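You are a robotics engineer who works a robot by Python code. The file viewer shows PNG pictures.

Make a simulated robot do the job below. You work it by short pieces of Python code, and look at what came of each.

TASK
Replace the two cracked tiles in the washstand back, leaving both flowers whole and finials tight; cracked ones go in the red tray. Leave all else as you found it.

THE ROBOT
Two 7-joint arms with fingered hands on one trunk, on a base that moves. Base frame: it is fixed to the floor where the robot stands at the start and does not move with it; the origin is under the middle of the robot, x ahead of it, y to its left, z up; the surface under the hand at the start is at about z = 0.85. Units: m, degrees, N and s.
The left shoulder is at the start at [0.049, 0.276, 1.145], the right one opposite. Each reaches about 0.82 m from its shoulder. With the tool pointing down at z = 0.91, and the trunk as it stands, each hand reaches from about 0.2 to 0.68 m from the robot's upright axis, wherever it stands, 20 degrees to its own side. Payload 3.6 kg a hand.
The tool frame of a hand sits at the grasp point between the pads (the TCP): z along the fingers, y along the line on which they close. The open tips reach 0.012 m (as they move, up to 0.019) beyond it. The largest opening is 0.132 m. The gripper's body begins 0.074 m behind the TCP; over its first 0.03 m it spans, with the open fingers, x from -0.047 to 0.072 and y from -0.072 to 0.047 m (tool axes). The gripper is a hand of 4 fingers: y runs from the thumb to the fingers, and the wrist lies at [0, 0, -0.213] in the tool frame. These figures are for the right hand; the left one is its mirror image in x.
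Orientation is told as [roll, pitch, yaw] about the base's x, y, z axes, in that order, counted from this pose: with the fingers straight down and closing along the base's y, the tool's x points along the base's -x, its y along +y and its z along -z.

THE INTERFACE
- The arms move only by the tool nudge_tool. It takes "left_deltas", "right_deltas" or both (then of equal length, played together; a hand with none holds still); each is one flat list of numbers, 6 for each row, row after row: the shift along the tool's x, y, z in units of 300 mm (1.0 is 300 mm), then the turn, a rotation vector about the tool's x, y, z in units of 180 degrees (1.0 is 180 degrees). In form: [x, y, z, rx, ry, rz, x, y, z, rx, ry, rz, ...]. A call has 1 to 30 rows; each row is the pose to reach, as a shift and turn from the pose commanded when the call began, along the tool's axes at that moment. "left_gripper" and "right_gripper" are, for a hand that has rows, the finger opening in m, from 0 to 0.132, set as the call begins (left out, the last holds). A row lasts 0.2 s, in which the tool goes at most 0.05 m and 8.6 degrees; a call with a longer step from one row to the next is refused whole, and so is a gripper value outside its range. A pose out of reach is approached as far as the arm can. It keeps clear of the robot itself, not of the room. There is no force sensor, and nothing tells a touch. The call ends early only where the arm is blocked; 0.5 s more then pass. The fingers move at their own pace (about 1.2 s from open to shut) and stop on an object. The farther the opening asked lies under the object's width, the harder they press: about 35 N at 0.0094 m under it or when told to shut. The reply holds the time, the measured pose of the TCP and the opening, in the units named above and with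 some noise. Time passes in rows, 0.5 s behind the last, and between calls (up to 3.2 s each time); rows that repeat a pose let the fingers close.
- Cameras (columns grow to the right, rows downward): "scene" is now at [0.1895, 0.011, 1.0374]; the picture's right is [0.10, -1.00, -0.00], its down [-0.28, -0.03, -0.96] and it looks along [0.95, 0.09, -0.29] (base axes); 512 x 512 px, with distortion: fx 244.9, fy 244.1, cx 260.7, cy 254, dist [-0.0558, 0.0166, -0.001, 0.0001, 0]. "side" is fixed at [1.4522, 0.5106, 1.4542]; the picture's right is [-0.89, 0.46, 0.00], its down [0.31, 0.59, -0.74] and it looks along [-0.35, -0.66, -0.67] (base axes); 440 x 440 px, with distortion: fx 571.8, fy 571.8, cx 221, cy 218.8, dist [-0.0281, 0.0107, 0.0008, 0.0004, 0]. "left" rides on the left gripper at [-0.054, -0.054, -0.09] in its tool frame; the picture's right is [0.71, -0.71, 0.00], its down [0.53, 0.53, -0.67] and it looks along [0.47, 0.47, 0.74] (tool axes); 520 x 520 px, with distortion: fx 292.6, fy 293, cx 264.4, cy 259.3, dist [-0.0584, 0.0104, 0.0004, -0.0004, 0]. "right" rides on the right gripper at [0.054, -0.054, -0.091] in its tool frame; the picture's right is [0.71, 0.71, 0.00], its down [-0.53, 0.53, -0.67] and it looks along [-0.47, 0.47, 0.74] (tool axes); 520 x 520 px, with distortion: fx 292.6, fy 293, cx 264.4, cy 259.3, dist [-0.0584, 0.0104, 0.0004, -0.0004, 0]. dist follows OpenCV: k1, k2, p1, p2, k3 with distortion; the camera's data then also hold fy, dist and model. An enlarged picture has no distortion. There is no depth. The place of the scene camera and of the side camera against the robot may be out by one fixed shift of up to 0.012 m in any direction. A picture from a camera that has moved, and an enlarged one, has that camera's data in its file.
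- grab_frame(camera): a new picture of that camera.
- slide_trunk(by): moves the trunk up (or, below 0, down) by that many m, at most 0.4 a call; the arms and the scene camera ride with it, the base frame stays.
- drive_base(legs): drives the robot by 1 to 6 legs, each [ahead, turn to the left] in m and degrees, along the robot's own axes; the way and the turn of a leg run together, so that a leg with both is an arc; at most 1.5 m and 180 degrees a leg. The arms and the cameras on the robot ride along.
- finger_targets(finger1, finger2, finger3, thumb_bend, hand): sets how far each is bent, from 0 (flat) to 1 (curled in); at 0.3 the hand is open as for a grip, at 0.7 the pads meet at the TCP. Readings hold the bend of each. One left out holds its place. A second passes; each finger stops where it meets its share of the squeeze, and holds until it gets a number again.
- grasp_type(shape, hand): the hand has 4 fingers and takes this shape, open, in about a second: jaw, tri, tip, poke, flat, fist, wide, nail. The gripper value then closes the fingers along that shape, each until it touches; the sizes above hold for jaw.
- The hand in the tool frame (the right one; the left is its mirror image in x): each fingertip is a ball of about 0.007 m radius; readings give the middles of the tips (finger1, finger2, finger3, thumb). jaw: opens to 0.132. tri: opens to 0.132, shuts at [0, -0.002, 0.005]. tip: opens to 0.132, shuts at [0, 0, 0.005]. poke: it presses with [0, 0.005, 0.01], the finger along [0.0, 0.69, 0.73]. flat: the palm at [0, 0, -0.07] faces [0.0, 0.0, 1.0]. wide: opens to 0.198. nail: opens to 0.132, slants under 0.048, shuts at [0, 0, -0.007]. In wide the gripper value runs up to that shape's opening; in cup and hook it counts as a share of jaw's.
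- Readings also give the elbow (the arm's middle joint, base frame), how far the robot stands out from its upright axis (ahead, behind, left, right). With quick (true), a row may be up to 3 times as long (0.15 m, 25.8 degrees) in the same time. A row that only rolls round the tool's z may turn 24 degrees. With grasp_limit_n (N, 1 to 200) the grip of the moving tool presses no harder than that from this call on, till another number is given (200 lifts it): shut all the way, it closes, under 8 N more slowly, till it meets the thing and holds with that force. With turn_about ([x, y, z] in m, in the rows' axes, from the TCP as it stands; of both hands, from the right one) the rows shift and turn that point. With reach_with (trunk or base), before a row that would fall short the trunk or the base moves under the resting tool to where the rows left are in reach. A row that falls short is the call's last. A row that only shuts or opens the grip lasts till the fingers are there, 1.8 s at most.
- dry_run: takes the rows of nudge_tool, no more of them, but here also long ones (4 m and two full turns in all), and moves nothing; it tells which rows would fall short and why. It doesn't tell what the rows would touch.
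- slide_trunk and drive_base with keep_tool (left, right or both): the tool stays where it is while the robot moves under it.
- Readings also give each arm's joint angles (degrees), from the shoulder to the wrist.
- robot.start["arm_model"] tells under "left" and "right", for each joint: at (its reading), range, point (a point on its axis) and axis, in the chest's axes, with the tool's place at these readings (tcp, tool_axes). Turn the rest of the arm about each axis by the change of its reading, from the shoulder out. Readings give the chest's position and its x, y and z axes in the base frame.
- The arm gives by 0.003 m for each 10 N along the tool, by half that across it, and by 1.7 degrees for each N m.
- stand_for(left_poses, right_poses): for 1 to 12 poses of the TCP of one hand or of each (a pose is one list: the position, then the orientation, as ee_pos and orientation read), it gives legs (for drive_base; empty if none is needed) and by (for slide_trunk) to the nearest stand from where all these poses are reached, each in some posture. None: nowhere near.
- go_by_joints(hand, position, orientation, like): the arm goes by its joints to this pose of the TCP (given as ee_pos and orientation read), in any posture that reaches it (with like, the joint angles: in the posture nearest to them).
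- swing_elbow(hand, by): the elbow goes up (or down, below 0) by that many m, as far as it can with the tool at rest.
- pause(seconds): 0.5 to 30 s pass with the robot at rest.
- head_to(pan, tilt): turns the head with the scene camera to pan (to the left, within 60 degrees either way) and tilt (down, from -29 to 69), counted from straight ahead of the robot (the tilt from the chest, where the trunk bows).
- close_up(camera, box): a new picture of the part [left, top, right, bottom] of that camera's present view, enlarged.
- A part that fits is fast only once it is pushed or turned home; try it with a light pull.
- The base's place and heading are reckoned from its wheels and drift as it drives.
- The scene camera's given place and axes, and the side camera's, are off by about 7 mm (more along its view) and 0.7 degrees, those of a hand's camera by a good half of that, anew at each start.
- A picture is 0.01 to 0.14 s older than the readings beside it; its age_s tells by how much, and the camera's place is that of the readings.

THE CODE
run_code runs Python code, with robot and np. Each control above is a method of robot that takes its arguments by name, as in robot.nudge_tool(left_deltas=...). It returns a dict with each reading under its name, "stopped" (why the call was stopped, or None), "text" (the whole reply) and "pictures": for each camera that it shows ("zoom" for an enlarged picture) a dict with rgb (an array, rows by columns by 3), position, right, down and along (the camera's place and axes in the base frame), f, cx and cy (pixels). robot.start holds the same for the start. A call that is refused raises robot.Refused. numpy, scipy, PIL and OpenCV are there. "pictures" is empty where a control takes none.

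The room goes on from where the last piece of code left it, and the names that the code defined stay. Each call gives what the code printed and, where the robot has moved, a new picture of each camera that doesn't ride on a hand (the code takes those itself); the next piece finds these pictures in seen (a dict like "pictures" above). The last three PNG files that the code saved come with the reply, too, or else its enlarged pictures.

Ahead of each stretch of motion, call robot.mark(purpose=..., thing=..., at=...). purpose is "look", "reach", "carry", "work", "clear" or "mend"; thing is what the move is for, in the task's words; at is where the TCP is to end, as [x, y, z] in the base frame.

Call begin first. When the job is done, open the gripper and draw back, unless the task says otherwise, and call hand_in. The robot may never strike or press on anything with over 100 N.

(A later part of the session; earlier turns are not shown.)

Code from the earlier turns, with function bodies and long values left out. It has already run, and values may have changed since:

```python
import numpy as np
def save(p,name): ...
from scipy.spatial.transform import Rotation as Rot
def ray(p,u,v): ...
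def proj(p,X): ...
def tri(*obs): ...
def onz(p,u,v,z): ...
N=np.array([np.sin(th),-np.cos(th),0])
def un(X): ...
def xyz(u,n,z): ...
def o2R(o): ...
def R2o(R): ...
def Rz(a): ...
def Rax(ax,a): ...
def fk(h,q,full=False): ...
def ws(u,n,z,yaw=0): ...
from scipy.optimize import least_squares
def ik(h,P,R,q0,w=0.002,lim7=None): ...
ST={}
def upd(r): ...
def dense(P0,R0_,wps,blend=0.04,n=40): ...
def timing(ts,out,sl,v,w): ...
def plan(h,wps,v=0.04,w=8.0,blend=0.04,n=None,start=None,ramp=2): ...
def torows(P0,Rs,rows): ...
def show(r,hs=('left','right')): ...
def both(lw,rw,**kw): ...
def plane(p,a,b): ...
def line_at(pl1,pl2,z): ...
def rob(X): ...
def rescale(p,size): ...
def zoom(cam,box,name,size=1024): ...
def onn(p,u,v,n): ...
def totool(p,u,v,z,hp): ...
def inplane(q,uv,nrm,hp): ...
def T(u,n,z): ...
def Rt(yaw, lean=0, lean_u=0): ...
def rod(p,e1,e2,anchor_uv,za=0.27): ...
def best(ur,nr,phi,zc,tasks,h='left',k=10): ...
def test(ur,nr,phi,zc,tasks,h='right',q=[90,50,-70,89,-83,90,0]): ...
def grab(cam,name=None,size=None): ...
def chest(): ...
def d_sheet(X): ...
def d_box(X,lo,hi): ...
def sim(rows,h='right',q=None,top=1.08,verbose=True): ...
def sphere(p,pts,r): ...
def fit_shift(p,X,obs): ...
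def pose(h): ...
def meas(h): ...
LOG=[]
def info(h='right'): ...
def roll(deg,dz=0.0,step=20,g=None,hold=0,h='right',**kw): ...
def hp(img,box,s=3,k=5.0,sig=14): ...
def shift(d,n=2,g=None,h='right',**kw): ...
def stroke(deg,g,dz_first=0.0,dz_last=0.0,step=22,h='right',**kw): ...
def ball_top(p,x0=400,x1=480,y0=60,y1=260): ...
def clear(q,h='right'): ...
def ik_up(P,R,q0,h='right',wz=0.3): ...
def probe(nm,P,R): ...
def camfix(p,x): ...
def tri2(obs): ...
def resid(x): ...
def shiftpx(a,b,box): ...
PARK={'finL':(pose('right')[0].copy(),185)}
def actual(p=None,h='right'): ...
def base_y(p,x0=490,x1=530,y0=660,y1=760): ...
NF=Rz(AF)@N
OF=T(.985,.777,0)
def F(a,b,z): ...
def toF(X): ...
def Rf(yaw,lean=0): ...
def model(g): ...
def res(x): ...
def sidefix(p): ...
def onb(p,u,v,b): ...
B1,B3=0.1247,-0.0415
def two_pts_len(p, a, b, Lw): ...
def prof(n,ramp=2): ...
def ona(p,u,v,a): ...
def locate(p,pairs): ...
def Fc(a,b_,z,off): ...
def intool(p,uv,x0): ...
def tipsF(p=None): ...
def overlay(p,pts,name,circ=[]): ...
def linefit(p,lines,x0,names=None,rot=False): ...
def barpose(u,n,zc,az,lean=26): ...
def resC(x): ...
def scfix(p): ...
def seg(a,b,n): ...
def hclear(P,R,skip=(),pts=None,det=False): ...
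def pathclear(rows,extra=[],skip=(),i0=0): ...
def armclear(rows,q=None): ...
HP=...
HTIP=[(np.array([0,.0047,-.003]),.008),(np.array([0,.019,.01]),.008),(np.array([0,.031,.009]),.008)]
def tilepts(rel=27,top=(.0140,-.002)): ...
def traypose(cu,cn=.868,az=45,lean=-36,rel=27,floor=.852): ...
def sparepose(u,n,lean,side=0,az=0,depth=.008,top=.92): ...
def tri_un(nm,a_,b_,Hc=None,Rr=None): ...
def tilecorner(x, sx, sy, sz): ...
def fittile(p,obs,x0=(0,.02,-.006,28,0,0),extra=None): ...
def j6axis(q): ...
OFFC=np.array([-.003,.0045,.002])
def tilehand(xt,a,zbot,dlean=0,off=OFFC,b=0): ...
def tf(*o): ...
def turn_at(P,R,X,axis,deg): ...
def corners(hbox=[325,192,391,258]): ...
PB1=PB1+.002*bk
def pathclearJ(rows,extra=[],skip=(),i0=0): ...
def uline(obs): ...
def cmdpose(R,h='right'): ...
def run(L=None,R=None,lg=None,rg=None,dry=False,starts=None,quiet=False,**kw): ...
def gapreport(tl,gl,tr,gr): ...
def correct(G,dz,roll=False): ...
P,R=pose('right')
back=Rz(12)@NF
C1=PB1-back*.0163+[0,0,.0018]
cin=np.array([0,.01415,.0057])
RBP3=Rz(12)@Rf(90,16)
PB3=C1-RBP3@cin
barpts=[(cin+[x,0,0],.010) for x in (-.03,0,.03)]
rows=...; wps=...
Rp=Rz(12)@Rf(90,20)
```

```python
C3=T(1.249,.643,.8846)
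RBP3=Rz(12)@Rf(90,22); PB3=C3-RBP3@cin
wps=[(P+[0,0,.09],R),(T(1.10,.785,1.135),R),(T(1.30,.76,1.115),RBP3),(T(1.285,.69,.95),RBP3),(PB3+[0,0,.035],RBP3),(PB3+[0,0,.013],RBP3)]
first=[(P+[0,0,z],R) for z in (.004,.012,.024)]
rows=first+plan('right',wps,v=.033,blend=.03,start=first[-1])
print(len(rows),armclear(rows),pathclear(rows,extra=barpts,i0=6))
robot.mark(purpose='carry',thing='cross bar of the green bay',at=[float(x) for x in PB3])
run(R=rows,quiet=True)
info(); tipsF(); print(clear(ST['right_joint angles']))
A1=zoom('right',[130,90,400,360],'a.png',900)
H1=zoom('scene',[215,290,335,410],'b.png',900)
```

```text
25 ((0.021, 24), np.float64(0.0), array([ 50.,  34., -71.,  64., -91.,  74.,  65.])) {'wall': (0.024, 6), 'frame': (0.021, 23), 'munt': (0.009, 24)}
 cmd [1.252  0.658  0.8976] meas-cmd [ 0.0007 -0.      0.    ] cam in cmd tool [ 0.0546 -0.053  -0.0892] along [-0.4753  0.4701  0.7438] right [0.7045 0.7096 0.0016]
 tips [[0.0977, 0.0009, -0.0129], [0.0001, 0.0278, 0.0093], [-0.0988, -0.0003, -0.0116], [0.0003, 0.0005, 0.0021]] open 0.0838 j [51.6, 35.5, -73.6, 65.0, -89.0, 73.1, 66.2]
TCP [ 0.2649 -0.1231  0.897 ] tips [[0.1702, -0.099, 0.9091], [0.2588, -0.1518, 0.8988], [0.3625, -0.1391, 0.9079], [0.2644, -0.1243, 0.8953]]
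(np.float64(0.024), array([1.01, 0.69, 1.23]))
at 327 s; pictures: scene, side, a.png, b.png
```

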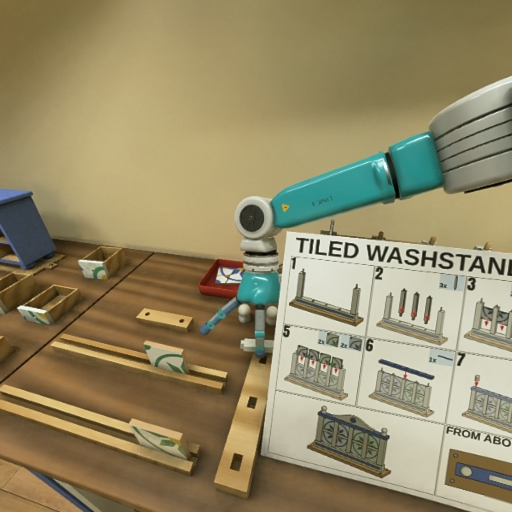

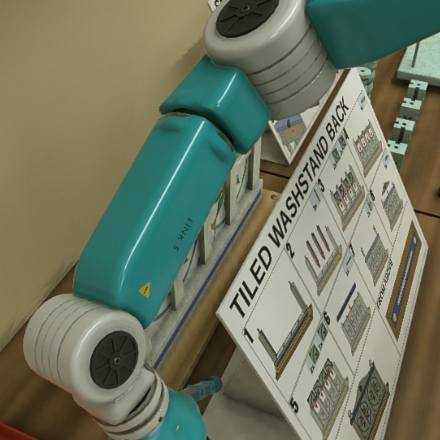

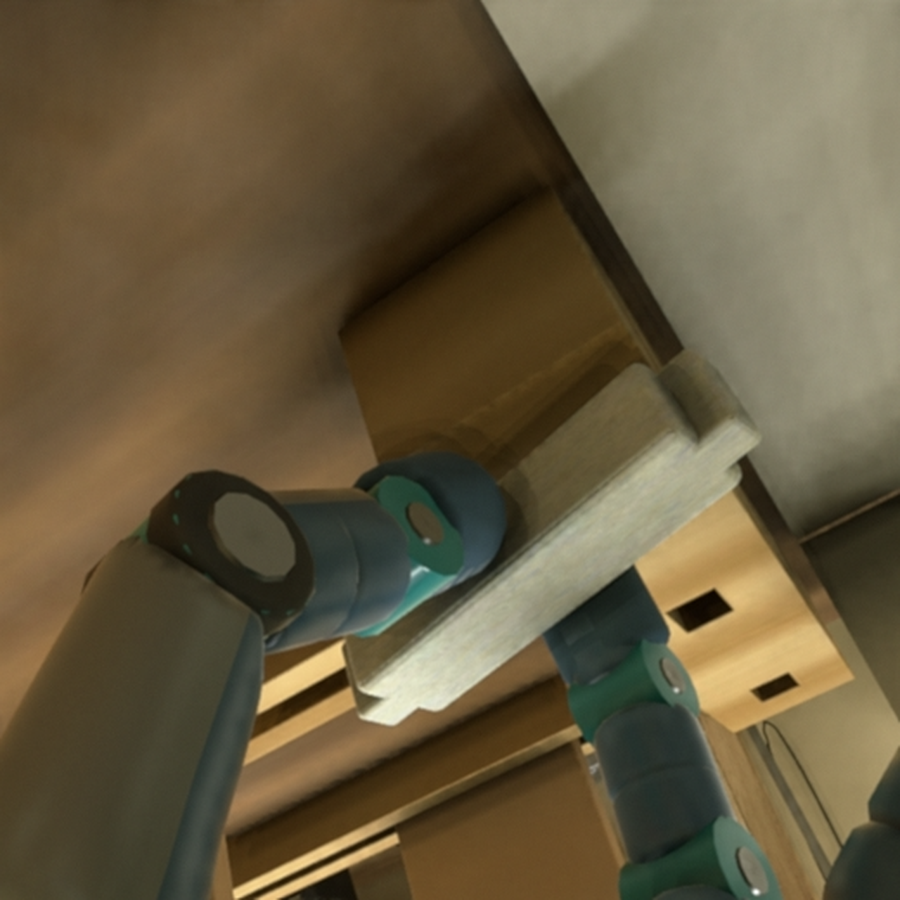

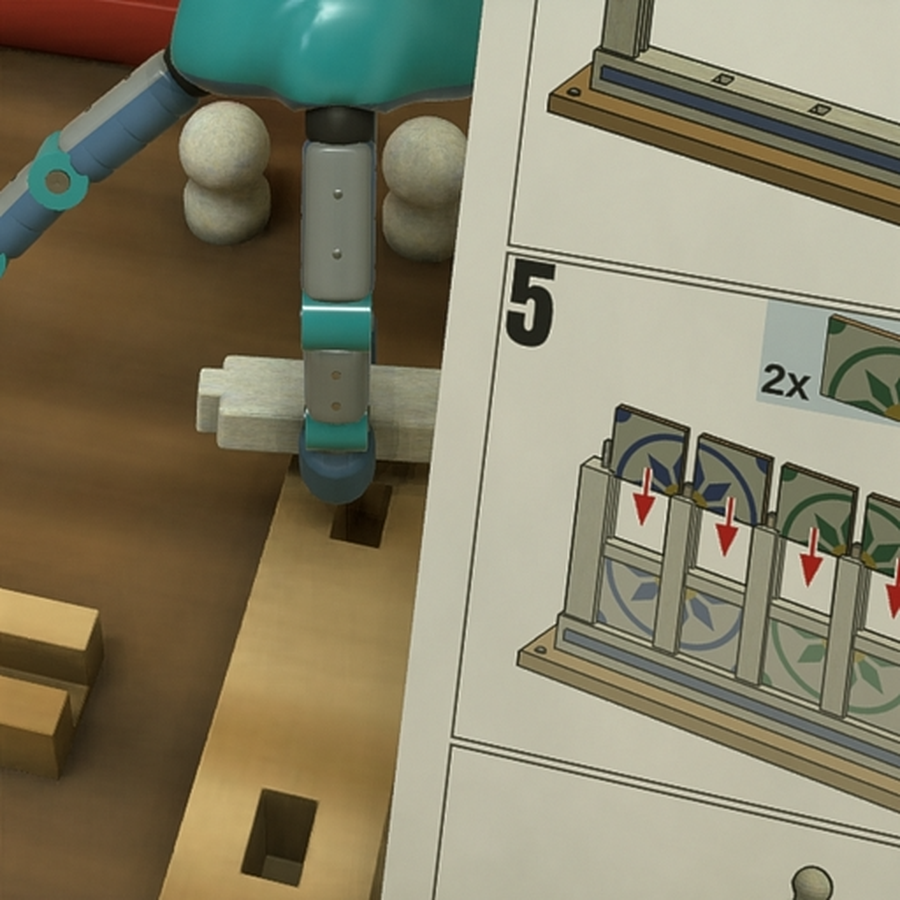

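```python
print('holder end bottom',un(onz(A1,340,332,.848)),un(onz(A1,550,186,.848)))
print('holder end top',un(onz(A1,636,332,.877)), un(onz(A1,470,440,.877)))
Pa,Ra=actual(A1)
# bar model in tool: body length .0605?, fit corners of the back face (thumb side)
def barc(x,sx,sy,sz,Lb):
    Rr=Rot.from_euler('xyz',x[3:6],degrees=True).as_matrix()
    return np.array(x[:3])+Rr@np.array([sx*Lb/2,sy*x[6]/2,sz*.0132/2])
obs=[((1,-1,1),(640,365)),((1,-1,-1),(697,443)),((-1,-1,-1),(368,692)),((-1,1,-1),(432,711)),((1,1,-1),(741,480))]
def res(x): return np.concatenate([proj(A1,Pa+Ra@barc(x,*c,.0625))[0]-np.array(uv) for c,uv in obs]+[[(x[6]-.0148)*5000]])
s=least_squares(res,[0,.014,.0057,15,0,0,.0148],x_scale=[1e-3]*3+[1]*3+[1e-3]); print(s.x.round(4),res(s.x).round(1))
for c in [(1,-1,1),(1,1,1),(-1,-1,1),(-1,1,1)]: print(c,un(Pa+Ra@barc(s.x,*c,.0625)))
```

```text
holder end bottom [1.2602 0.6513 0.848 ] [1.2212 0.6511 0.848 ]
holder end top [1.2204 0.6477 0.877 ] [1.2476 0.6468 0.877 ]
[-0.0042  0.0202  0.0161 22.8727 -3.357  -0.8569  0.0152] [ 6.4  4.9 -5.6 -2.3 -1.3  4.1 -0.6 -3.2  1.1 -3.6  1.8]
(1, -1, 1) [1.2217 0.6449 0.8812]
(1, 1, 1) [1.2188 0.63   0.881 ]
(-1, -1, 1) [1.2829 0.6331 0.8851]
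(-1, 1, 1) [1.2801 0.6182 0.8849]
at 327 s; pictures: none, as the robot has not moved
```

```python
Hs=scfix(H1)
obs2=[((-1,1,-1),(218,396)),((-1,1,1),(219,446)),((-1,-1,-1),(226,356))]
def res(x): return np.concatenate([proj(A1,Pa+Ra@barc(x,*c,x[7]))[0]-np.array(uv) for c,uv in obs]+[(proj(Hs,Pa+Ra@barc(x,*c,x[7]))[0]-np.array(uv))*.5 for c,uv in obs2]+[[(x[6]-.0148)*2000]])
s=least_squares(res,[0,.014,.0057,15,0,0,.0148,.058],x_scale=[1e-3]*3+[1]*3+[1e-3]*2); print(s.x.round(4),res(s.x).round(1))
for c in [(1,-1,1),(1,1,1),(-1,-1,1),(-1,1,1)]: print(c,un(Pa+Ra@barc(s.x,*c,s.x[7])))
```

```text
[ 0.0008  0.0139  0.0076 23.0907 -6.3732  1.5902  0.0144  0.0559] [ 3.2  1.6 -2.3 -2.5 -1.4  3.6 -1.4 -0.7 -0.8  0.7  4.2  6.4  2.1 -0.6
  4.7  0.9 -0.7]
(1, -1, 1) [1.2213 0.6522 0.886 ]
(1, 1, 1) [1.2195 0.6379 0.8858]
(-1, -1, 1) [1.2765 0.6449 0.8913]
(-1, 1, 1) [1.2747 0.6306 0.8911]
at 327 s; pictures: none, as the robot has not moved
```

```python
P,R=pose('right')
d=-.002*N+np.array([0,0,-.0118])
run(R=[(P+d*t,R) for t in (.45,.85,1)],quiet=True)
A2=zoom('right',[130,90,400,360],'a.png',900); H2=zoom('scene',[215,290,335,410],'b.png',900); tipsF()
```

```text
TCP [ 0.2657 -0.1227  0.887 ] tips [[0.1709, -0.0985, 0.899], [0.2595, -0.1513, 0.8887], [0.3633, -0.1388, 0.898], [0.2656, -0.1243, 0.887]]
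at 328 s; pictures: scene, side, a.png, b.png
```

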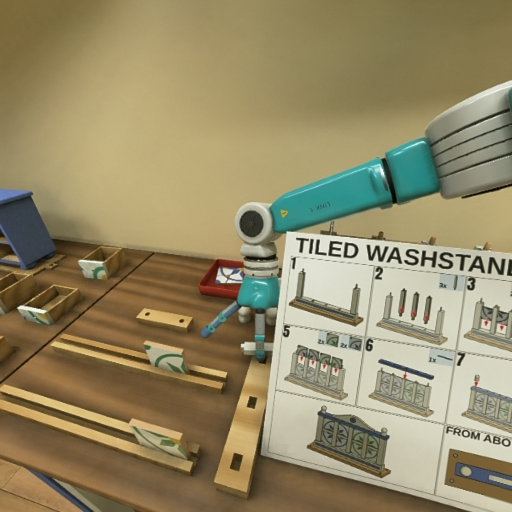

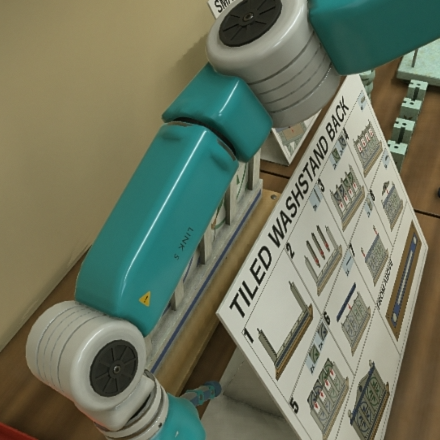

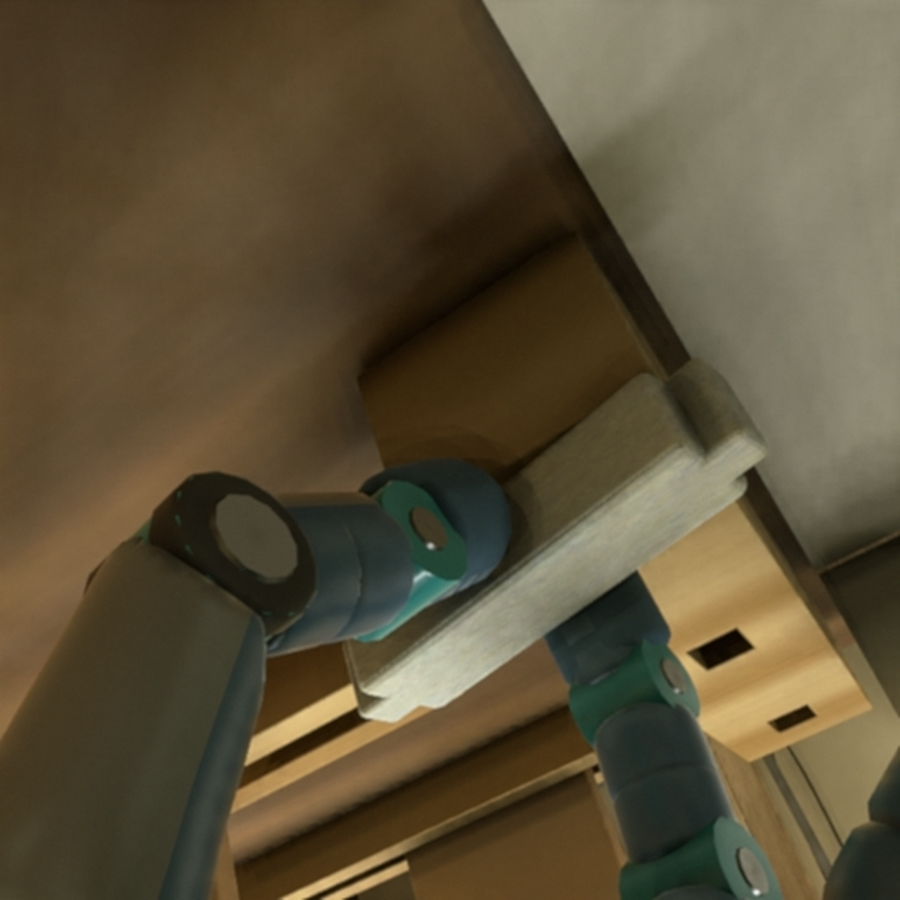

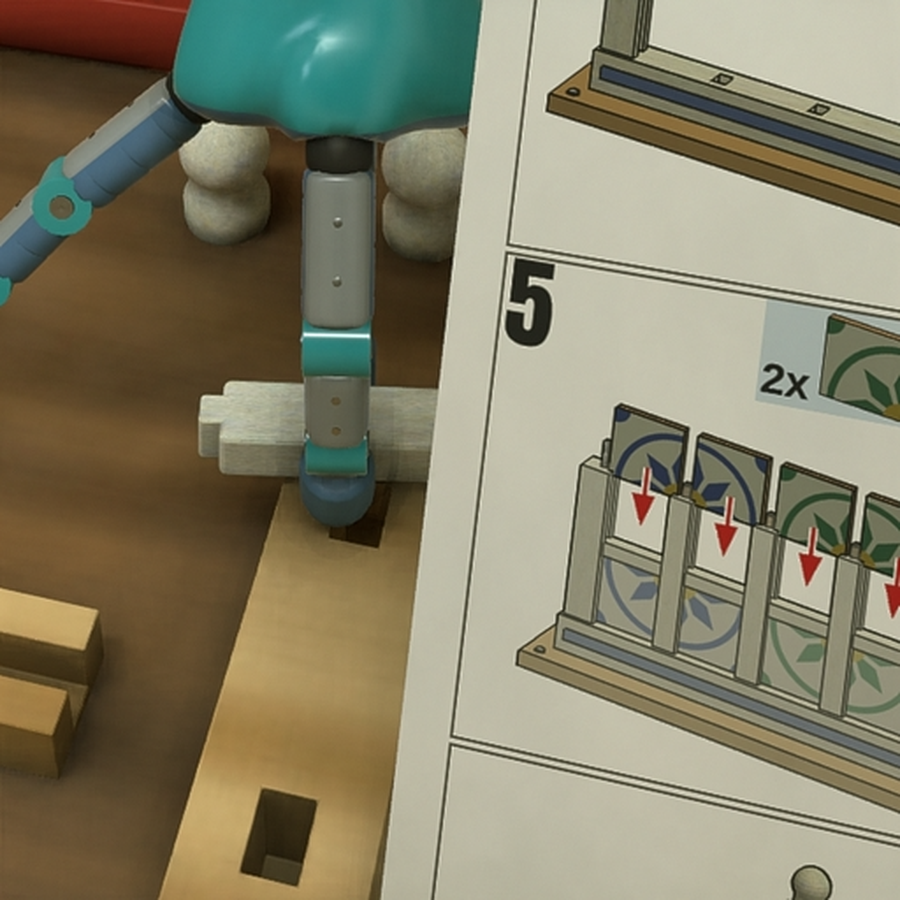

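```python
robot.mark(purpose='clear',thing='cross bar of the green bay',at=[float(x) for x in pose('right')[0]+[0,0,.06]])
r=upd(robot.finger_targets(hand='right',finger2=.47)); print(r['stopped'],ST['right_bend'])
A3=zoom('right',[130,90,400,360],'a.png',900); H3=zoom('scene',[215,290,335,410],'b.png',900); tipsF(); info()
```

```text
None [0.01, 0.48, 0.0, 0.75]
TCP [ 0.2668 -0.122   0.8856] tips [[0.1719, -0.0981, 0.8973], [0.2585, -0.1629, 0.8912], [0.3644, -0.1378, 0.8968], [0.2665, -0.1245, 0.8864]]
 cmd [1.252  0.656  0.8858] meas-cmd [-0.0004  0.0027  0.0005] cam in cmd tool [ 0.0538 -0.0558 -0.0907] along [-0.4783  0.4676  0.7433] right [0.704  0.7102 0.0062]
 tips [[0.0977, 0.0009, -0.0129], [-0.0003, 0.0408, 0.0102], [-0.0988, -0.0003, -0.0116], [-0.0002, 0.0026, 0.0001]] open 0.0837 j [51.1, 34.1, -73.9, 62.4, -89.2, 72.3, 64.6]
at 329 s; pictures: scene, side, a.png, b.png
```

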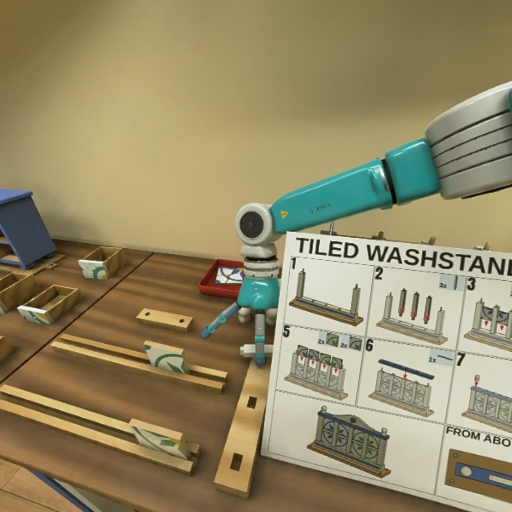

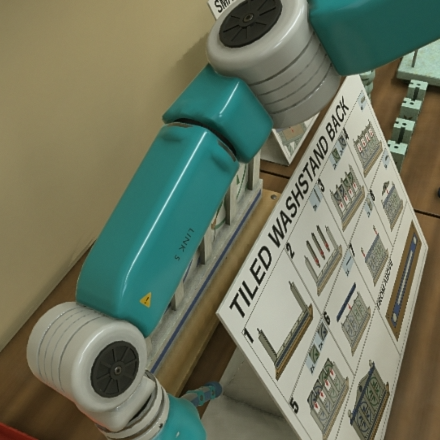

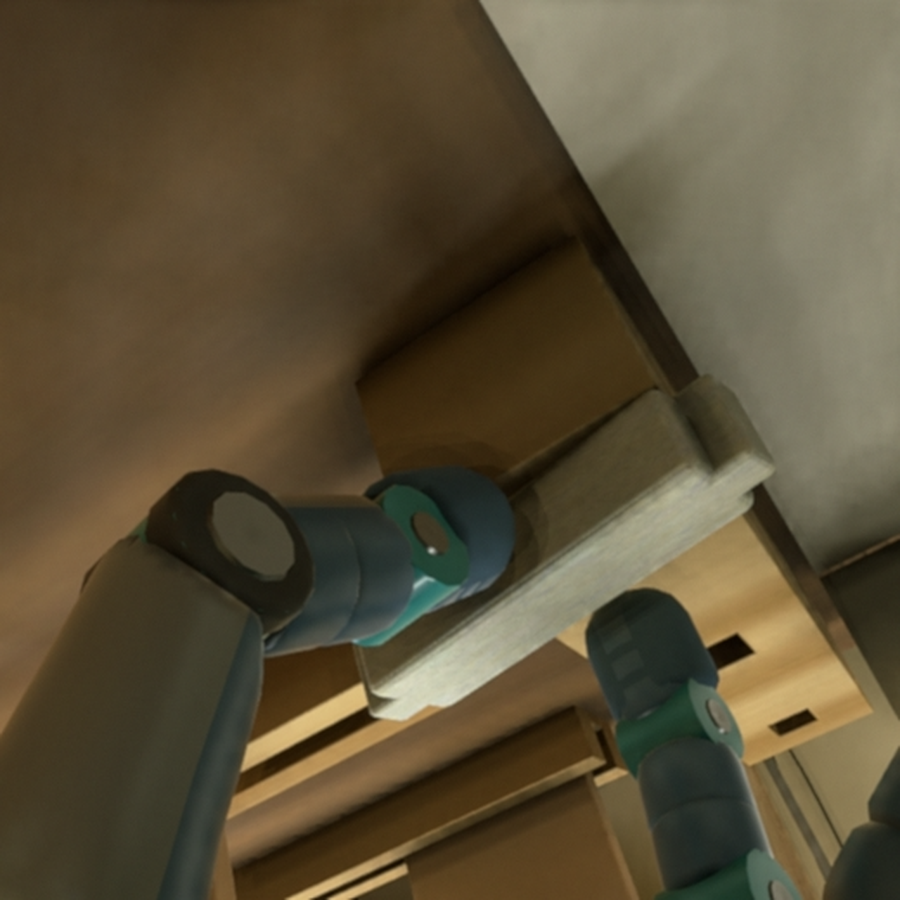

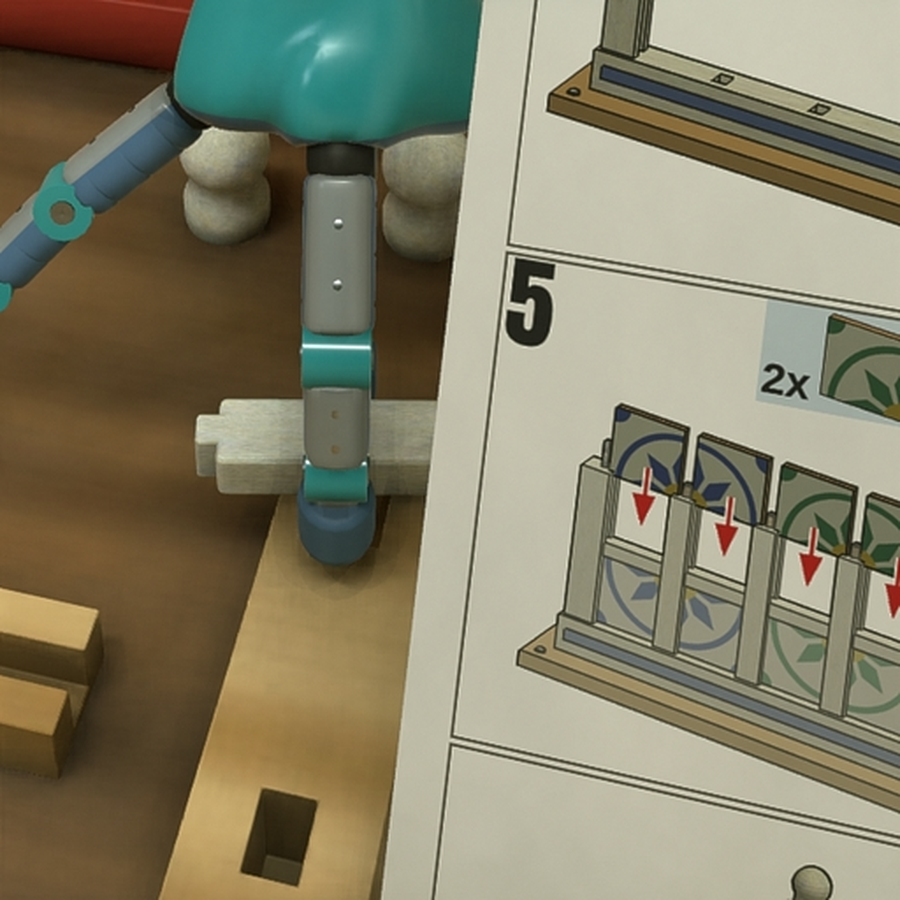

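```python
PARK['bar3']=(pose('right')[0].copy(),RBP3.copy()); Abar3=A3; Hbar3=H3
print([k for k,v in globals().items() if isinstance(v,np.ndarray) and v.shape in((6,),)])
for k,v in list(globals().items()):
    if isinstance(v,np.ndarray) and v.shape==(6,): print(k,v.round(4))
print(OFFC)
for Pl,Rl,cp,Rc_,m in LOG[-40:]:
    f=toF(Pl); lean=np.degrees(np.arcsin(Rl[2,1]))
    print(f.round(4),round(lean,1))
print([(np.round(x,3).tolist(),r_) for x,r_ in HP+HTIP])
```

```text
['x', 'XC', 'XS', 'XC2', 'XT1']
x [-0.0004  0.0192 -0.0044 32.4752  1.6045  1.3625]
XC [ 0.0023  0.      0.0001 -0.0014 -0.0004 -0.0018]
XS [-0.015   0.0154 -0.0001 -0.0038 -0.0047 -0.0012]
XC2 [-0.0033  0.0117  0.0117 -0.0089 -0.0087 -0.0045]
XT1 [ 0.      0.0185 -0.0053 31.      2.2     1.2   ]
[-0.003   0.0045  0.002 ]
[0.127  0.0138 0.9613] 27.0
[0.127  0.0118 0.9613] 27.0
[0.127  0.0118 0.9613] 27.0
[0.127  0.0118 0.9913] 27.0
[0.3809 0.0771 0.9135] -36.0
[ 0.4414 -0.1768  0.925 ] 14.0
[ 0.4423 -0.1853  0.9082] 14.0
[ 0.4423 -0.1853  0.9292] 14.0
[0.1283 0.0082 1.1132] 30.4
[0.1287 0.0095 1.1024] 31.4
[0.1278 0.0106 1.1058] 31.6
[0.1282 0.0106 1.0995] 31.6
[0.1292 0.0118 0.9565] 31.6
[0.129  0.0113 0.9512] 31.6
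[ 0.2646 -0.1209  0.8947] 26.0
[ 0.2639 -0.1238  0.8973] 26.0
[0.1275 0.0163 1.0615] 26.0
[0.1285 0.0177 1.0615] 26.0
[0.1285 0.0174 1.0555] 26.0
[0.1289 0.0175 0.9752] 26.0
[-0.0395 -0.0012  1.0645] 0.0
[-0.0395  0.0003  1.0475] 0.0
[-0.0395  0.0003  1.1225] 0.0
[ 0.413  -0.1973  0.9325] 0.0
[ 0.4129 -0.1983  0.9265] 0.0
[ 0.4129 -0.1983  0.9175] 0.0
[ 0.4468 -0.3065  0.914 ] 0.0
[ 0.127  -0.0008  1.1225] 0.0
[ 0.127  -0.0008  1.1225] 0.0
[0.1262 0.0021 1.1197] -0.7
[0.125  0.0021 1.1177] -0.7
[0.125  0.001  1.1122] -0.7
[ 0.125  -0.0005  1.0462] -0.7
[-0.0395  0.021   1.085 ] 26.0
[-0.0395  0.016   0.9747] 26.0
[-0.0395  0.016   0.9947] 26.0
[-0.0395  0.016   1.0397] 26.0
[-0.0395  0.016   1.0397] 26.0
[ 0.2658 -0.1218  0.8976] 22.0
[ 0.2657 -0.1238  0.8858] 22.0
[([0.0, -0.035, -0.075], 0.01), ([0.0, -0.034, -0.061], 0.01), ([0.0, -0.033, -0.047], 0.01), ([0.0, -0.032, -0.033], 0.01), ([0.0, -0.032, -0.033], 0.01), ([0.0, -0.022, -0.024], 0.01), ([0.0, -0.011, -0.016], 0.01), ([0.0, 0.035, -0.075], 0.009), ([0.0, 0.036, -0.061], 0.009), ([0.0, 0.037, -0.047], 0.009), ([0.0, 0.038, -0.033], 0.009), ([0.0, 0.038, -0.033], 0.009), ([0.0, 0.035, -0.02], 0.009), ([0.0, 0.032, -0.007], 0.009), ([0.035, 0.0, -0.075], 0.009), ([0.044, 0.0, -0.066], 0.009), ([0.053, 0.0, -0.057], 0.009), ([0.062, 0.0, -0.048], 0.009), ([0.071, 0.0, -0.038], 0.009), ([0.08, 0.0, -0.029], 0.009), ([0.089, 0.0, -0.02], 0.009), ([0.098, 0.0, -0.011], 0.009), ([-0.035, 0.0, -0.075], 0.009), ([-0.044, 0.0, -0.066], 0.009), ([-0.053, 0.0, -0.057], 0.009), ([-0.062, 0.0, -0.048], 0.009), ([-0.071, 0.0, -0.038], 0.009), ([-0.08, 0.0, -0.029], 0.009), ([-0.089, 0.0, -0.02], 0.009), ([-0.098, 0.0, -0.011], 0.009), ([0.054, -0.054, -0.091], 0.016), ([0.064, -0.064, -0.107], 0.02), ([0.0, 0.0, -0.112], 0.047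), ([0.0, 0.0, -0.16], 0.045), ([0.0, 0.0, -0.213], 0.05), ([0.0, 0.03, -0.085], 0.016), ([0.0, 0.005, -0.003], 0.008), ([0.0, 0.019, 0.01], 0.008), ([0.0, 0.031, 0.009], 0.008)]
at 329 s; pictures: none, as the robot has not moved
```

```python
P,R=pose('right')
RC3=Rf(90,29.5); PC3=F(B3+.002,.0118,.9525)
P1=P+back*.003+[0,0,.003]
first=[(P+back*.0025+[0,0,.001],R),(P+back*.004+[0,0,.008],R)]
wps=[(P+back*.006+[0,0,.04],R),(T(1.285,.69,.96),R),(T(1.30,.76,1.115),Rz(6)@Rf(90,24)),(T(1.10,.785,1.135),Rf(90,26)),(F(B3+.002,.018,1.125),Rf(90,27)),(F(B3+.002,.018,1.03),RC3),(F(B3+.002,.0165,.975),RC3)]
rows=first+plan('right',wps,v=.042,blend=.03,start=first[-1])
print(len(rows),armclear(rows),pathclear(rows,i0=2,skip=('munt',))); sim(rows)
run(R=rows,dry=True)
for Pp,Rr in rows[-9:]: print(toF(Pp).round(4))
```

```text
22 ((0.018, 0), np.float64(0.0), array([ 36.,  77., -68.,  72., -66.,  79.,  36.])) {'frame': (-0.009, 18), 'wall': (0.009, 19)}
end q [ 36.  77. -68.  72. -66.  79.  36.] elbow [0.7991 0.7052 1.3202] {'reach': (-0.0, 21), 'ang': (-0.0, 21), 'jmargin': (19.219, 9), 'fore-sheet': (0.015, 0), 'fore-wall': (0.013, 19), 'fore-frame': (0.026, 0), 'hand-wall': (0.033, 19), 'cam-wall': (0.031, 19), 'cam-frame': (0.024, 0)}
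22 rows: every row is in reach
[0.108  0.007  1.1338]
[0.0671 0.0103 1.1319]
[0.0262 0.0132 1.1293]
[-0.0147  0.0162  1.1263]
[-0.0394  0.018   1.0983]
[-0.0395  0.018   1.0572]
[-0.0395  0.0176  1.0161]
[-0.0395  0.0169  0.9887]
[-0.0395  0.0165  0.975 ]
at 329 s; pictures: scene, side
```

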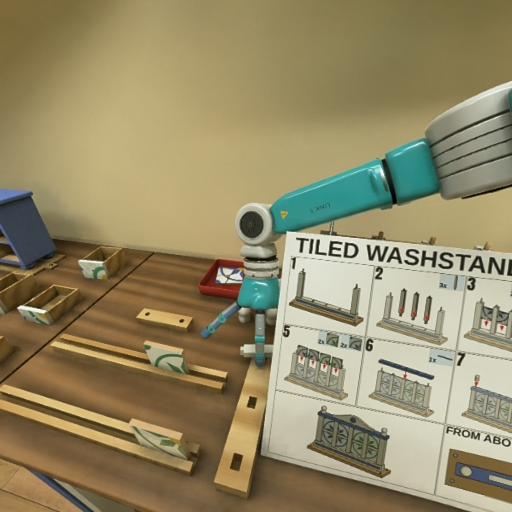

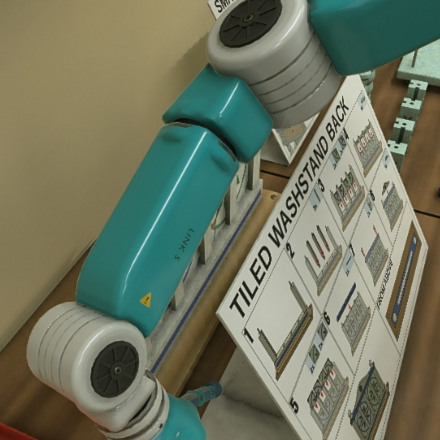

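```python
robot.mark(purpose='reach',thing='cracked green tile',at=[float(x) for x in PC3])
run(R=rows,quiet=True,grasp_limit_n=26)
info(); tipsF(); print(ST['right_bend'])
A4=zoom('right',[130,90,400,360],'a.png',900); D4=zoom('side',[150,100,290,240],'b.png',900)
```

```text
cmd [0.9453 0.7931 0.975 ] meas-cmd [-0.0009 -0.0001 -0.0009] cam in cmd tool [ 0.0557 -0.0536 -0.0906] along [-0.4789  0.4695  0.7417] right [0.7041 0.7102 0.0049]
 tips [[0.0977, 0.0009, -0.0129], [0.0, 0.0448, 0.0052], [-0.0988, -0.0003, -0.0116], [-0.0001, 0.0022, 0.0009]] open 0.0837 j [33.5, 77.5, -64.1, 72.2, -67.3, 79.6, 37.1]
TCP [-0.0406  0.0163  0.9758] tips [[-0.1384, 0.0215, 0.9869], [-0.0406, -0.0252, 0.9933], [0.0581, 0.0227, 0.9864], [-0.0405, 0.014, 0.9761]]
[0.01, 0.47, 0.0, 0.75]
at 333 s; pictures: scene, side, a.png, b.png
```

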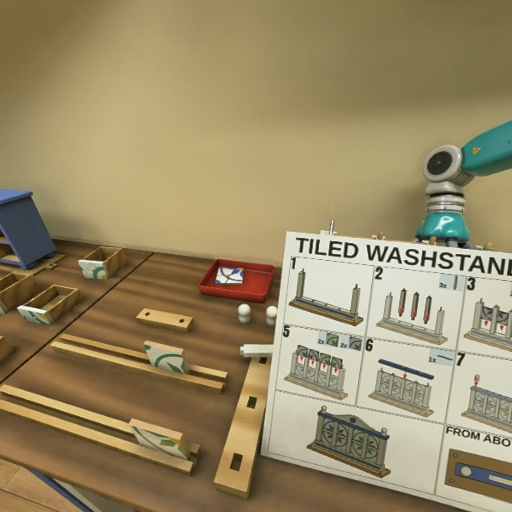

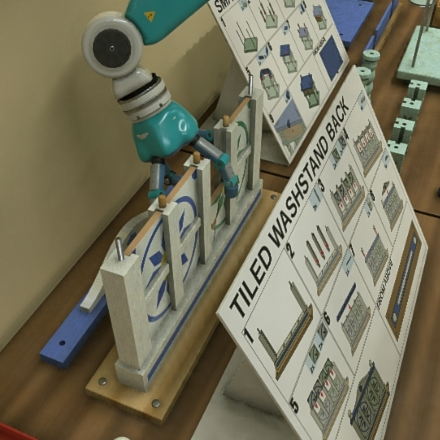

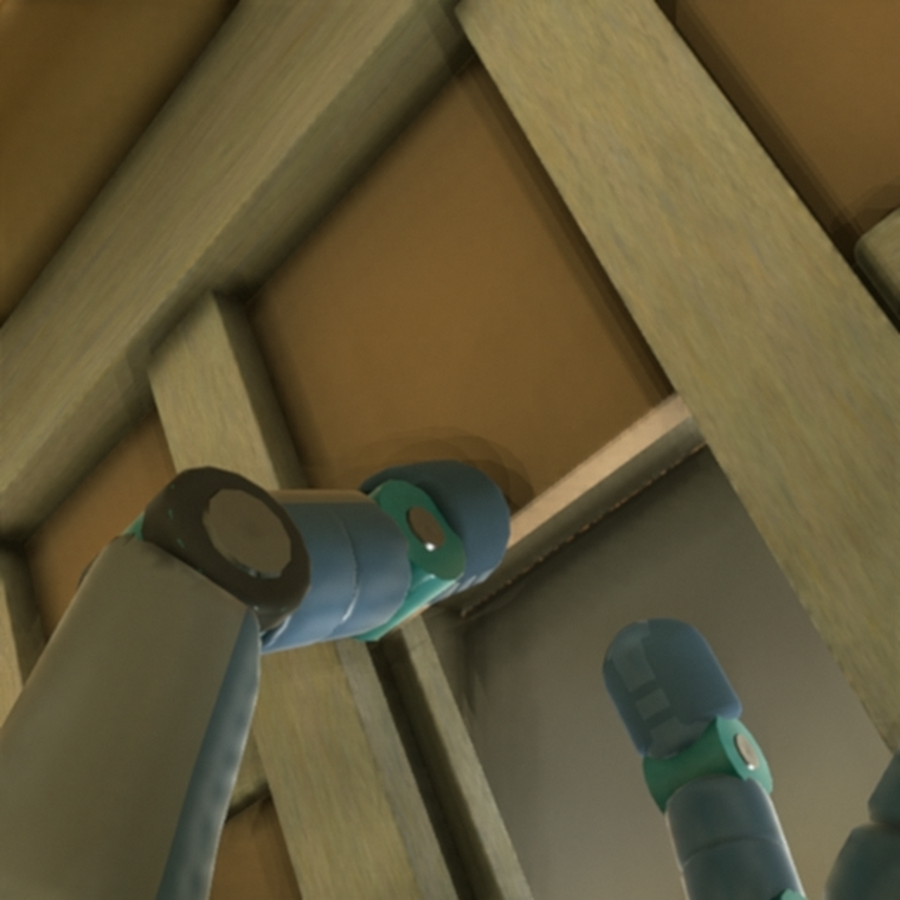

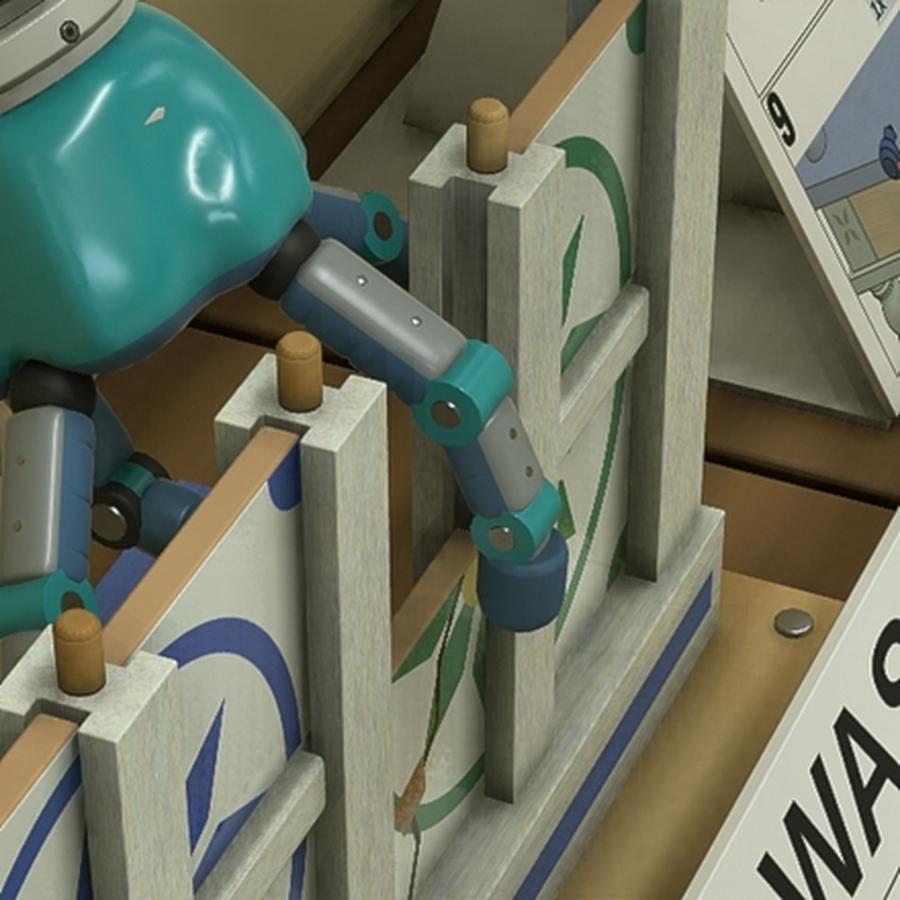

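```python
def onb(p,u,v,b):
    o,d=ray(p,u,v); return toF(o+d*(b-(o-OF)@NF)/(d@NF))
for uv,b in [((678,393),.0037),((520,508),.0037),((705,441),-.0037),((560,540),-.0037)]: print(onb(A4,*uv,b).round(4))
Pa,Ra=actual(A4)
# top face: two parallel edges .0074 apart at one height
def res(x):
    o=[]
    for uv,s_ in [((678,393),1),((520,508),1),((705,441),-1),((560,540),-1)]: o.append(onb(A4,*uv,x[0]+s_*.0037)[2]-x[1])
    return np.array(o)*1000
s=least_squares(res,[0,.97],x_scale=1e-3); print(s.x,res(s.x))
r=upd(robot.finger_targets(hand='right',thumb_bend=.788,finger2=.52)); print(ST['right_bend']); tipsF()
A5=zoom('right',[130,90,400,360],'a.png',900)
```

```text
[-0.0708  0.0037  0.9715]
[-0.0449  0.0037  0.9712]
[-0.069  -0.0037  0.9755]
[-0.0449 -0.0037  0.9751]
[0.0552 1.0011] [ 0.0886 -0.0793  0.0971 -0.1064]
[0.01, 0.52, 0.0, 0.79]
TCP [-0.0386  0.0167  0.975 ] tips [[-0.1364, 0.0219, 0.9861], [-0.0394, -0.0181, 0.9887], [0.0601, 0.0229, 0.9855], [-0.0388, 0.0118, 0.9793]]
at 334 s; pictures: scene, side, a.png
```

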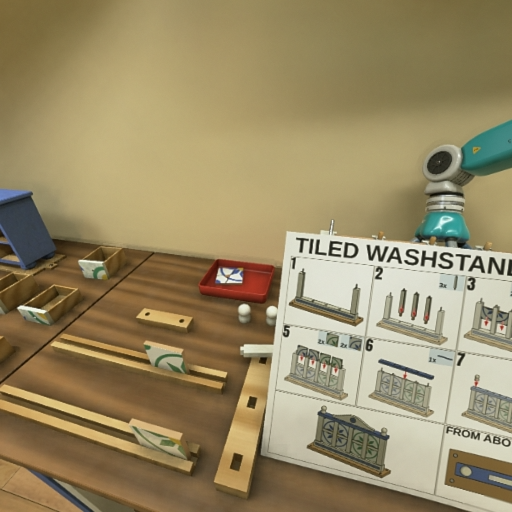

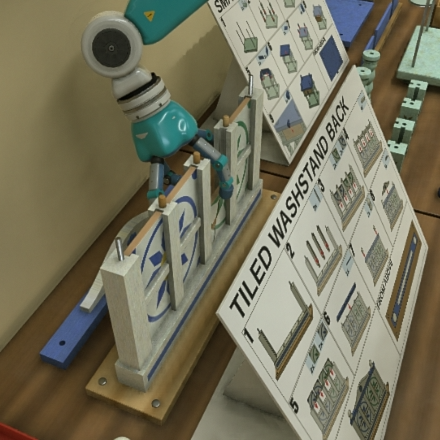

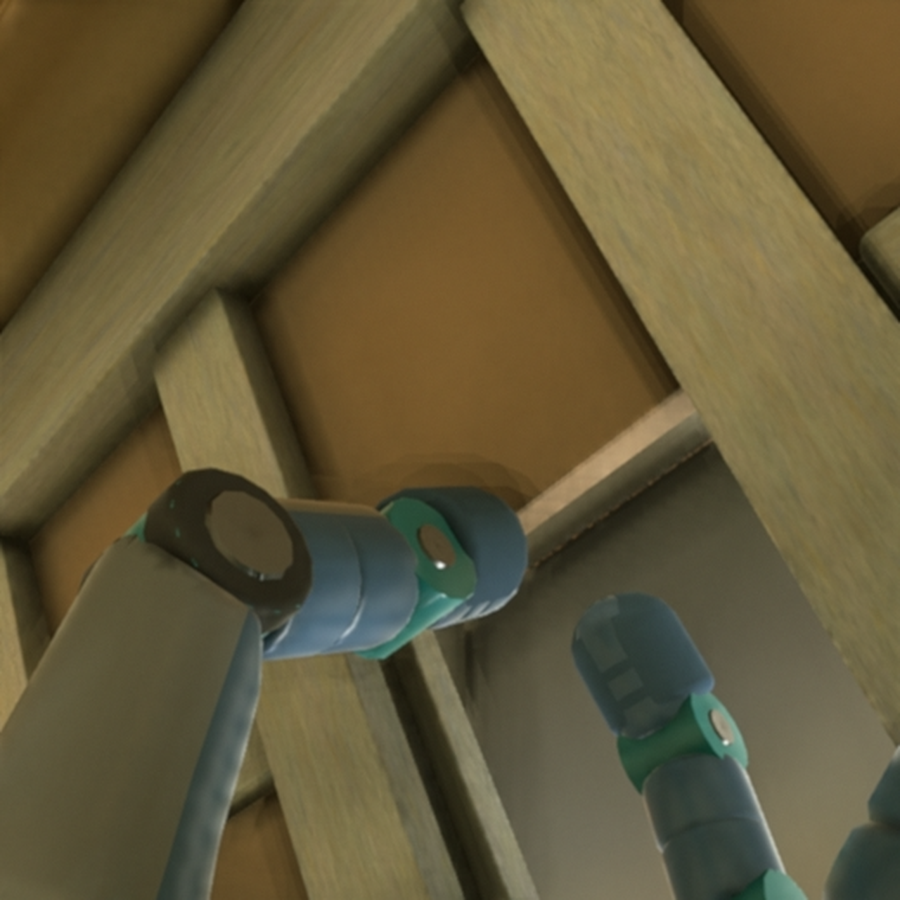

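```python
print(np.array(ST['right_fingertips']).round(4).tolist())
PC3=F(B3+.002,.0130,.9545)
rows=[(F(B3+.002,.0168,.968),RC3),(F(B3+.002,.0165,.959),RC3),(F(B3+.002,.0148,.9552),RC3),(PC3,RC3)]
run(R=rows,quiet=True,grasp_limit_n=26); tipsF()
A6=zoom('right',[130,90,400,360],'a.png',900)
r=upd(robot.finger_targets(hand='right',finger2=.7)); print(ST['right_bend']); tipsF(); info()
A7=zoom('right',[130,90,400,360],'b.png',900); D7=zoom('side',[150,100,290,240],'c.png',900)
```

```text
[[0.0977, 0.0009, -0.0129], [0.0008, 0.037, 0.005], [-0.0988, -0.0003, -0.0116], [0.0002, 0.0063, -0.0014]]
TCP [-0.0391  0.0127  0.9548] tips [[-0.1368, 0.0177, 0.9662], [-0.0397, -0.022, 0.9686], [0.0597, 0.0192, 0.9652], [-0.0393, 0.0079, 0.9591]]
[0.01, 0.61, 0.0, 0.78]
TCP [-0.0371  0.0122  0.9554] tips [[-0.1349, 0.0173, 0.9665], [-0.0374, -0.0084, 0.9562], [0.0616, 0.0184, 0.966], [-0.0368, 0.0103, 0.9585]]
 cmd [0.9454 0.7896 0.9545] meas-cmd [0.0006 0.0002 0.001 ] cam in cmd tool [ 0.0521 -0.0527 -0.0906] along [-0.479   0.4673  0.7432] right [0.7043 0.7099 0.0074]
 tips [[0.0977, 0.0009, -0.0129], [0.0004, 0.0183, 0.0093], [-0.0988, -0.0003, -0.0116], [-0.0003, 0.0031, -0.0018]] open 0.0836 j [32.7, 75.1, -64.6, 70.0, -68.1, 78.1, 36.3]
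at 337 s; pictures: scene, side, a.png, b.png, c.png
```

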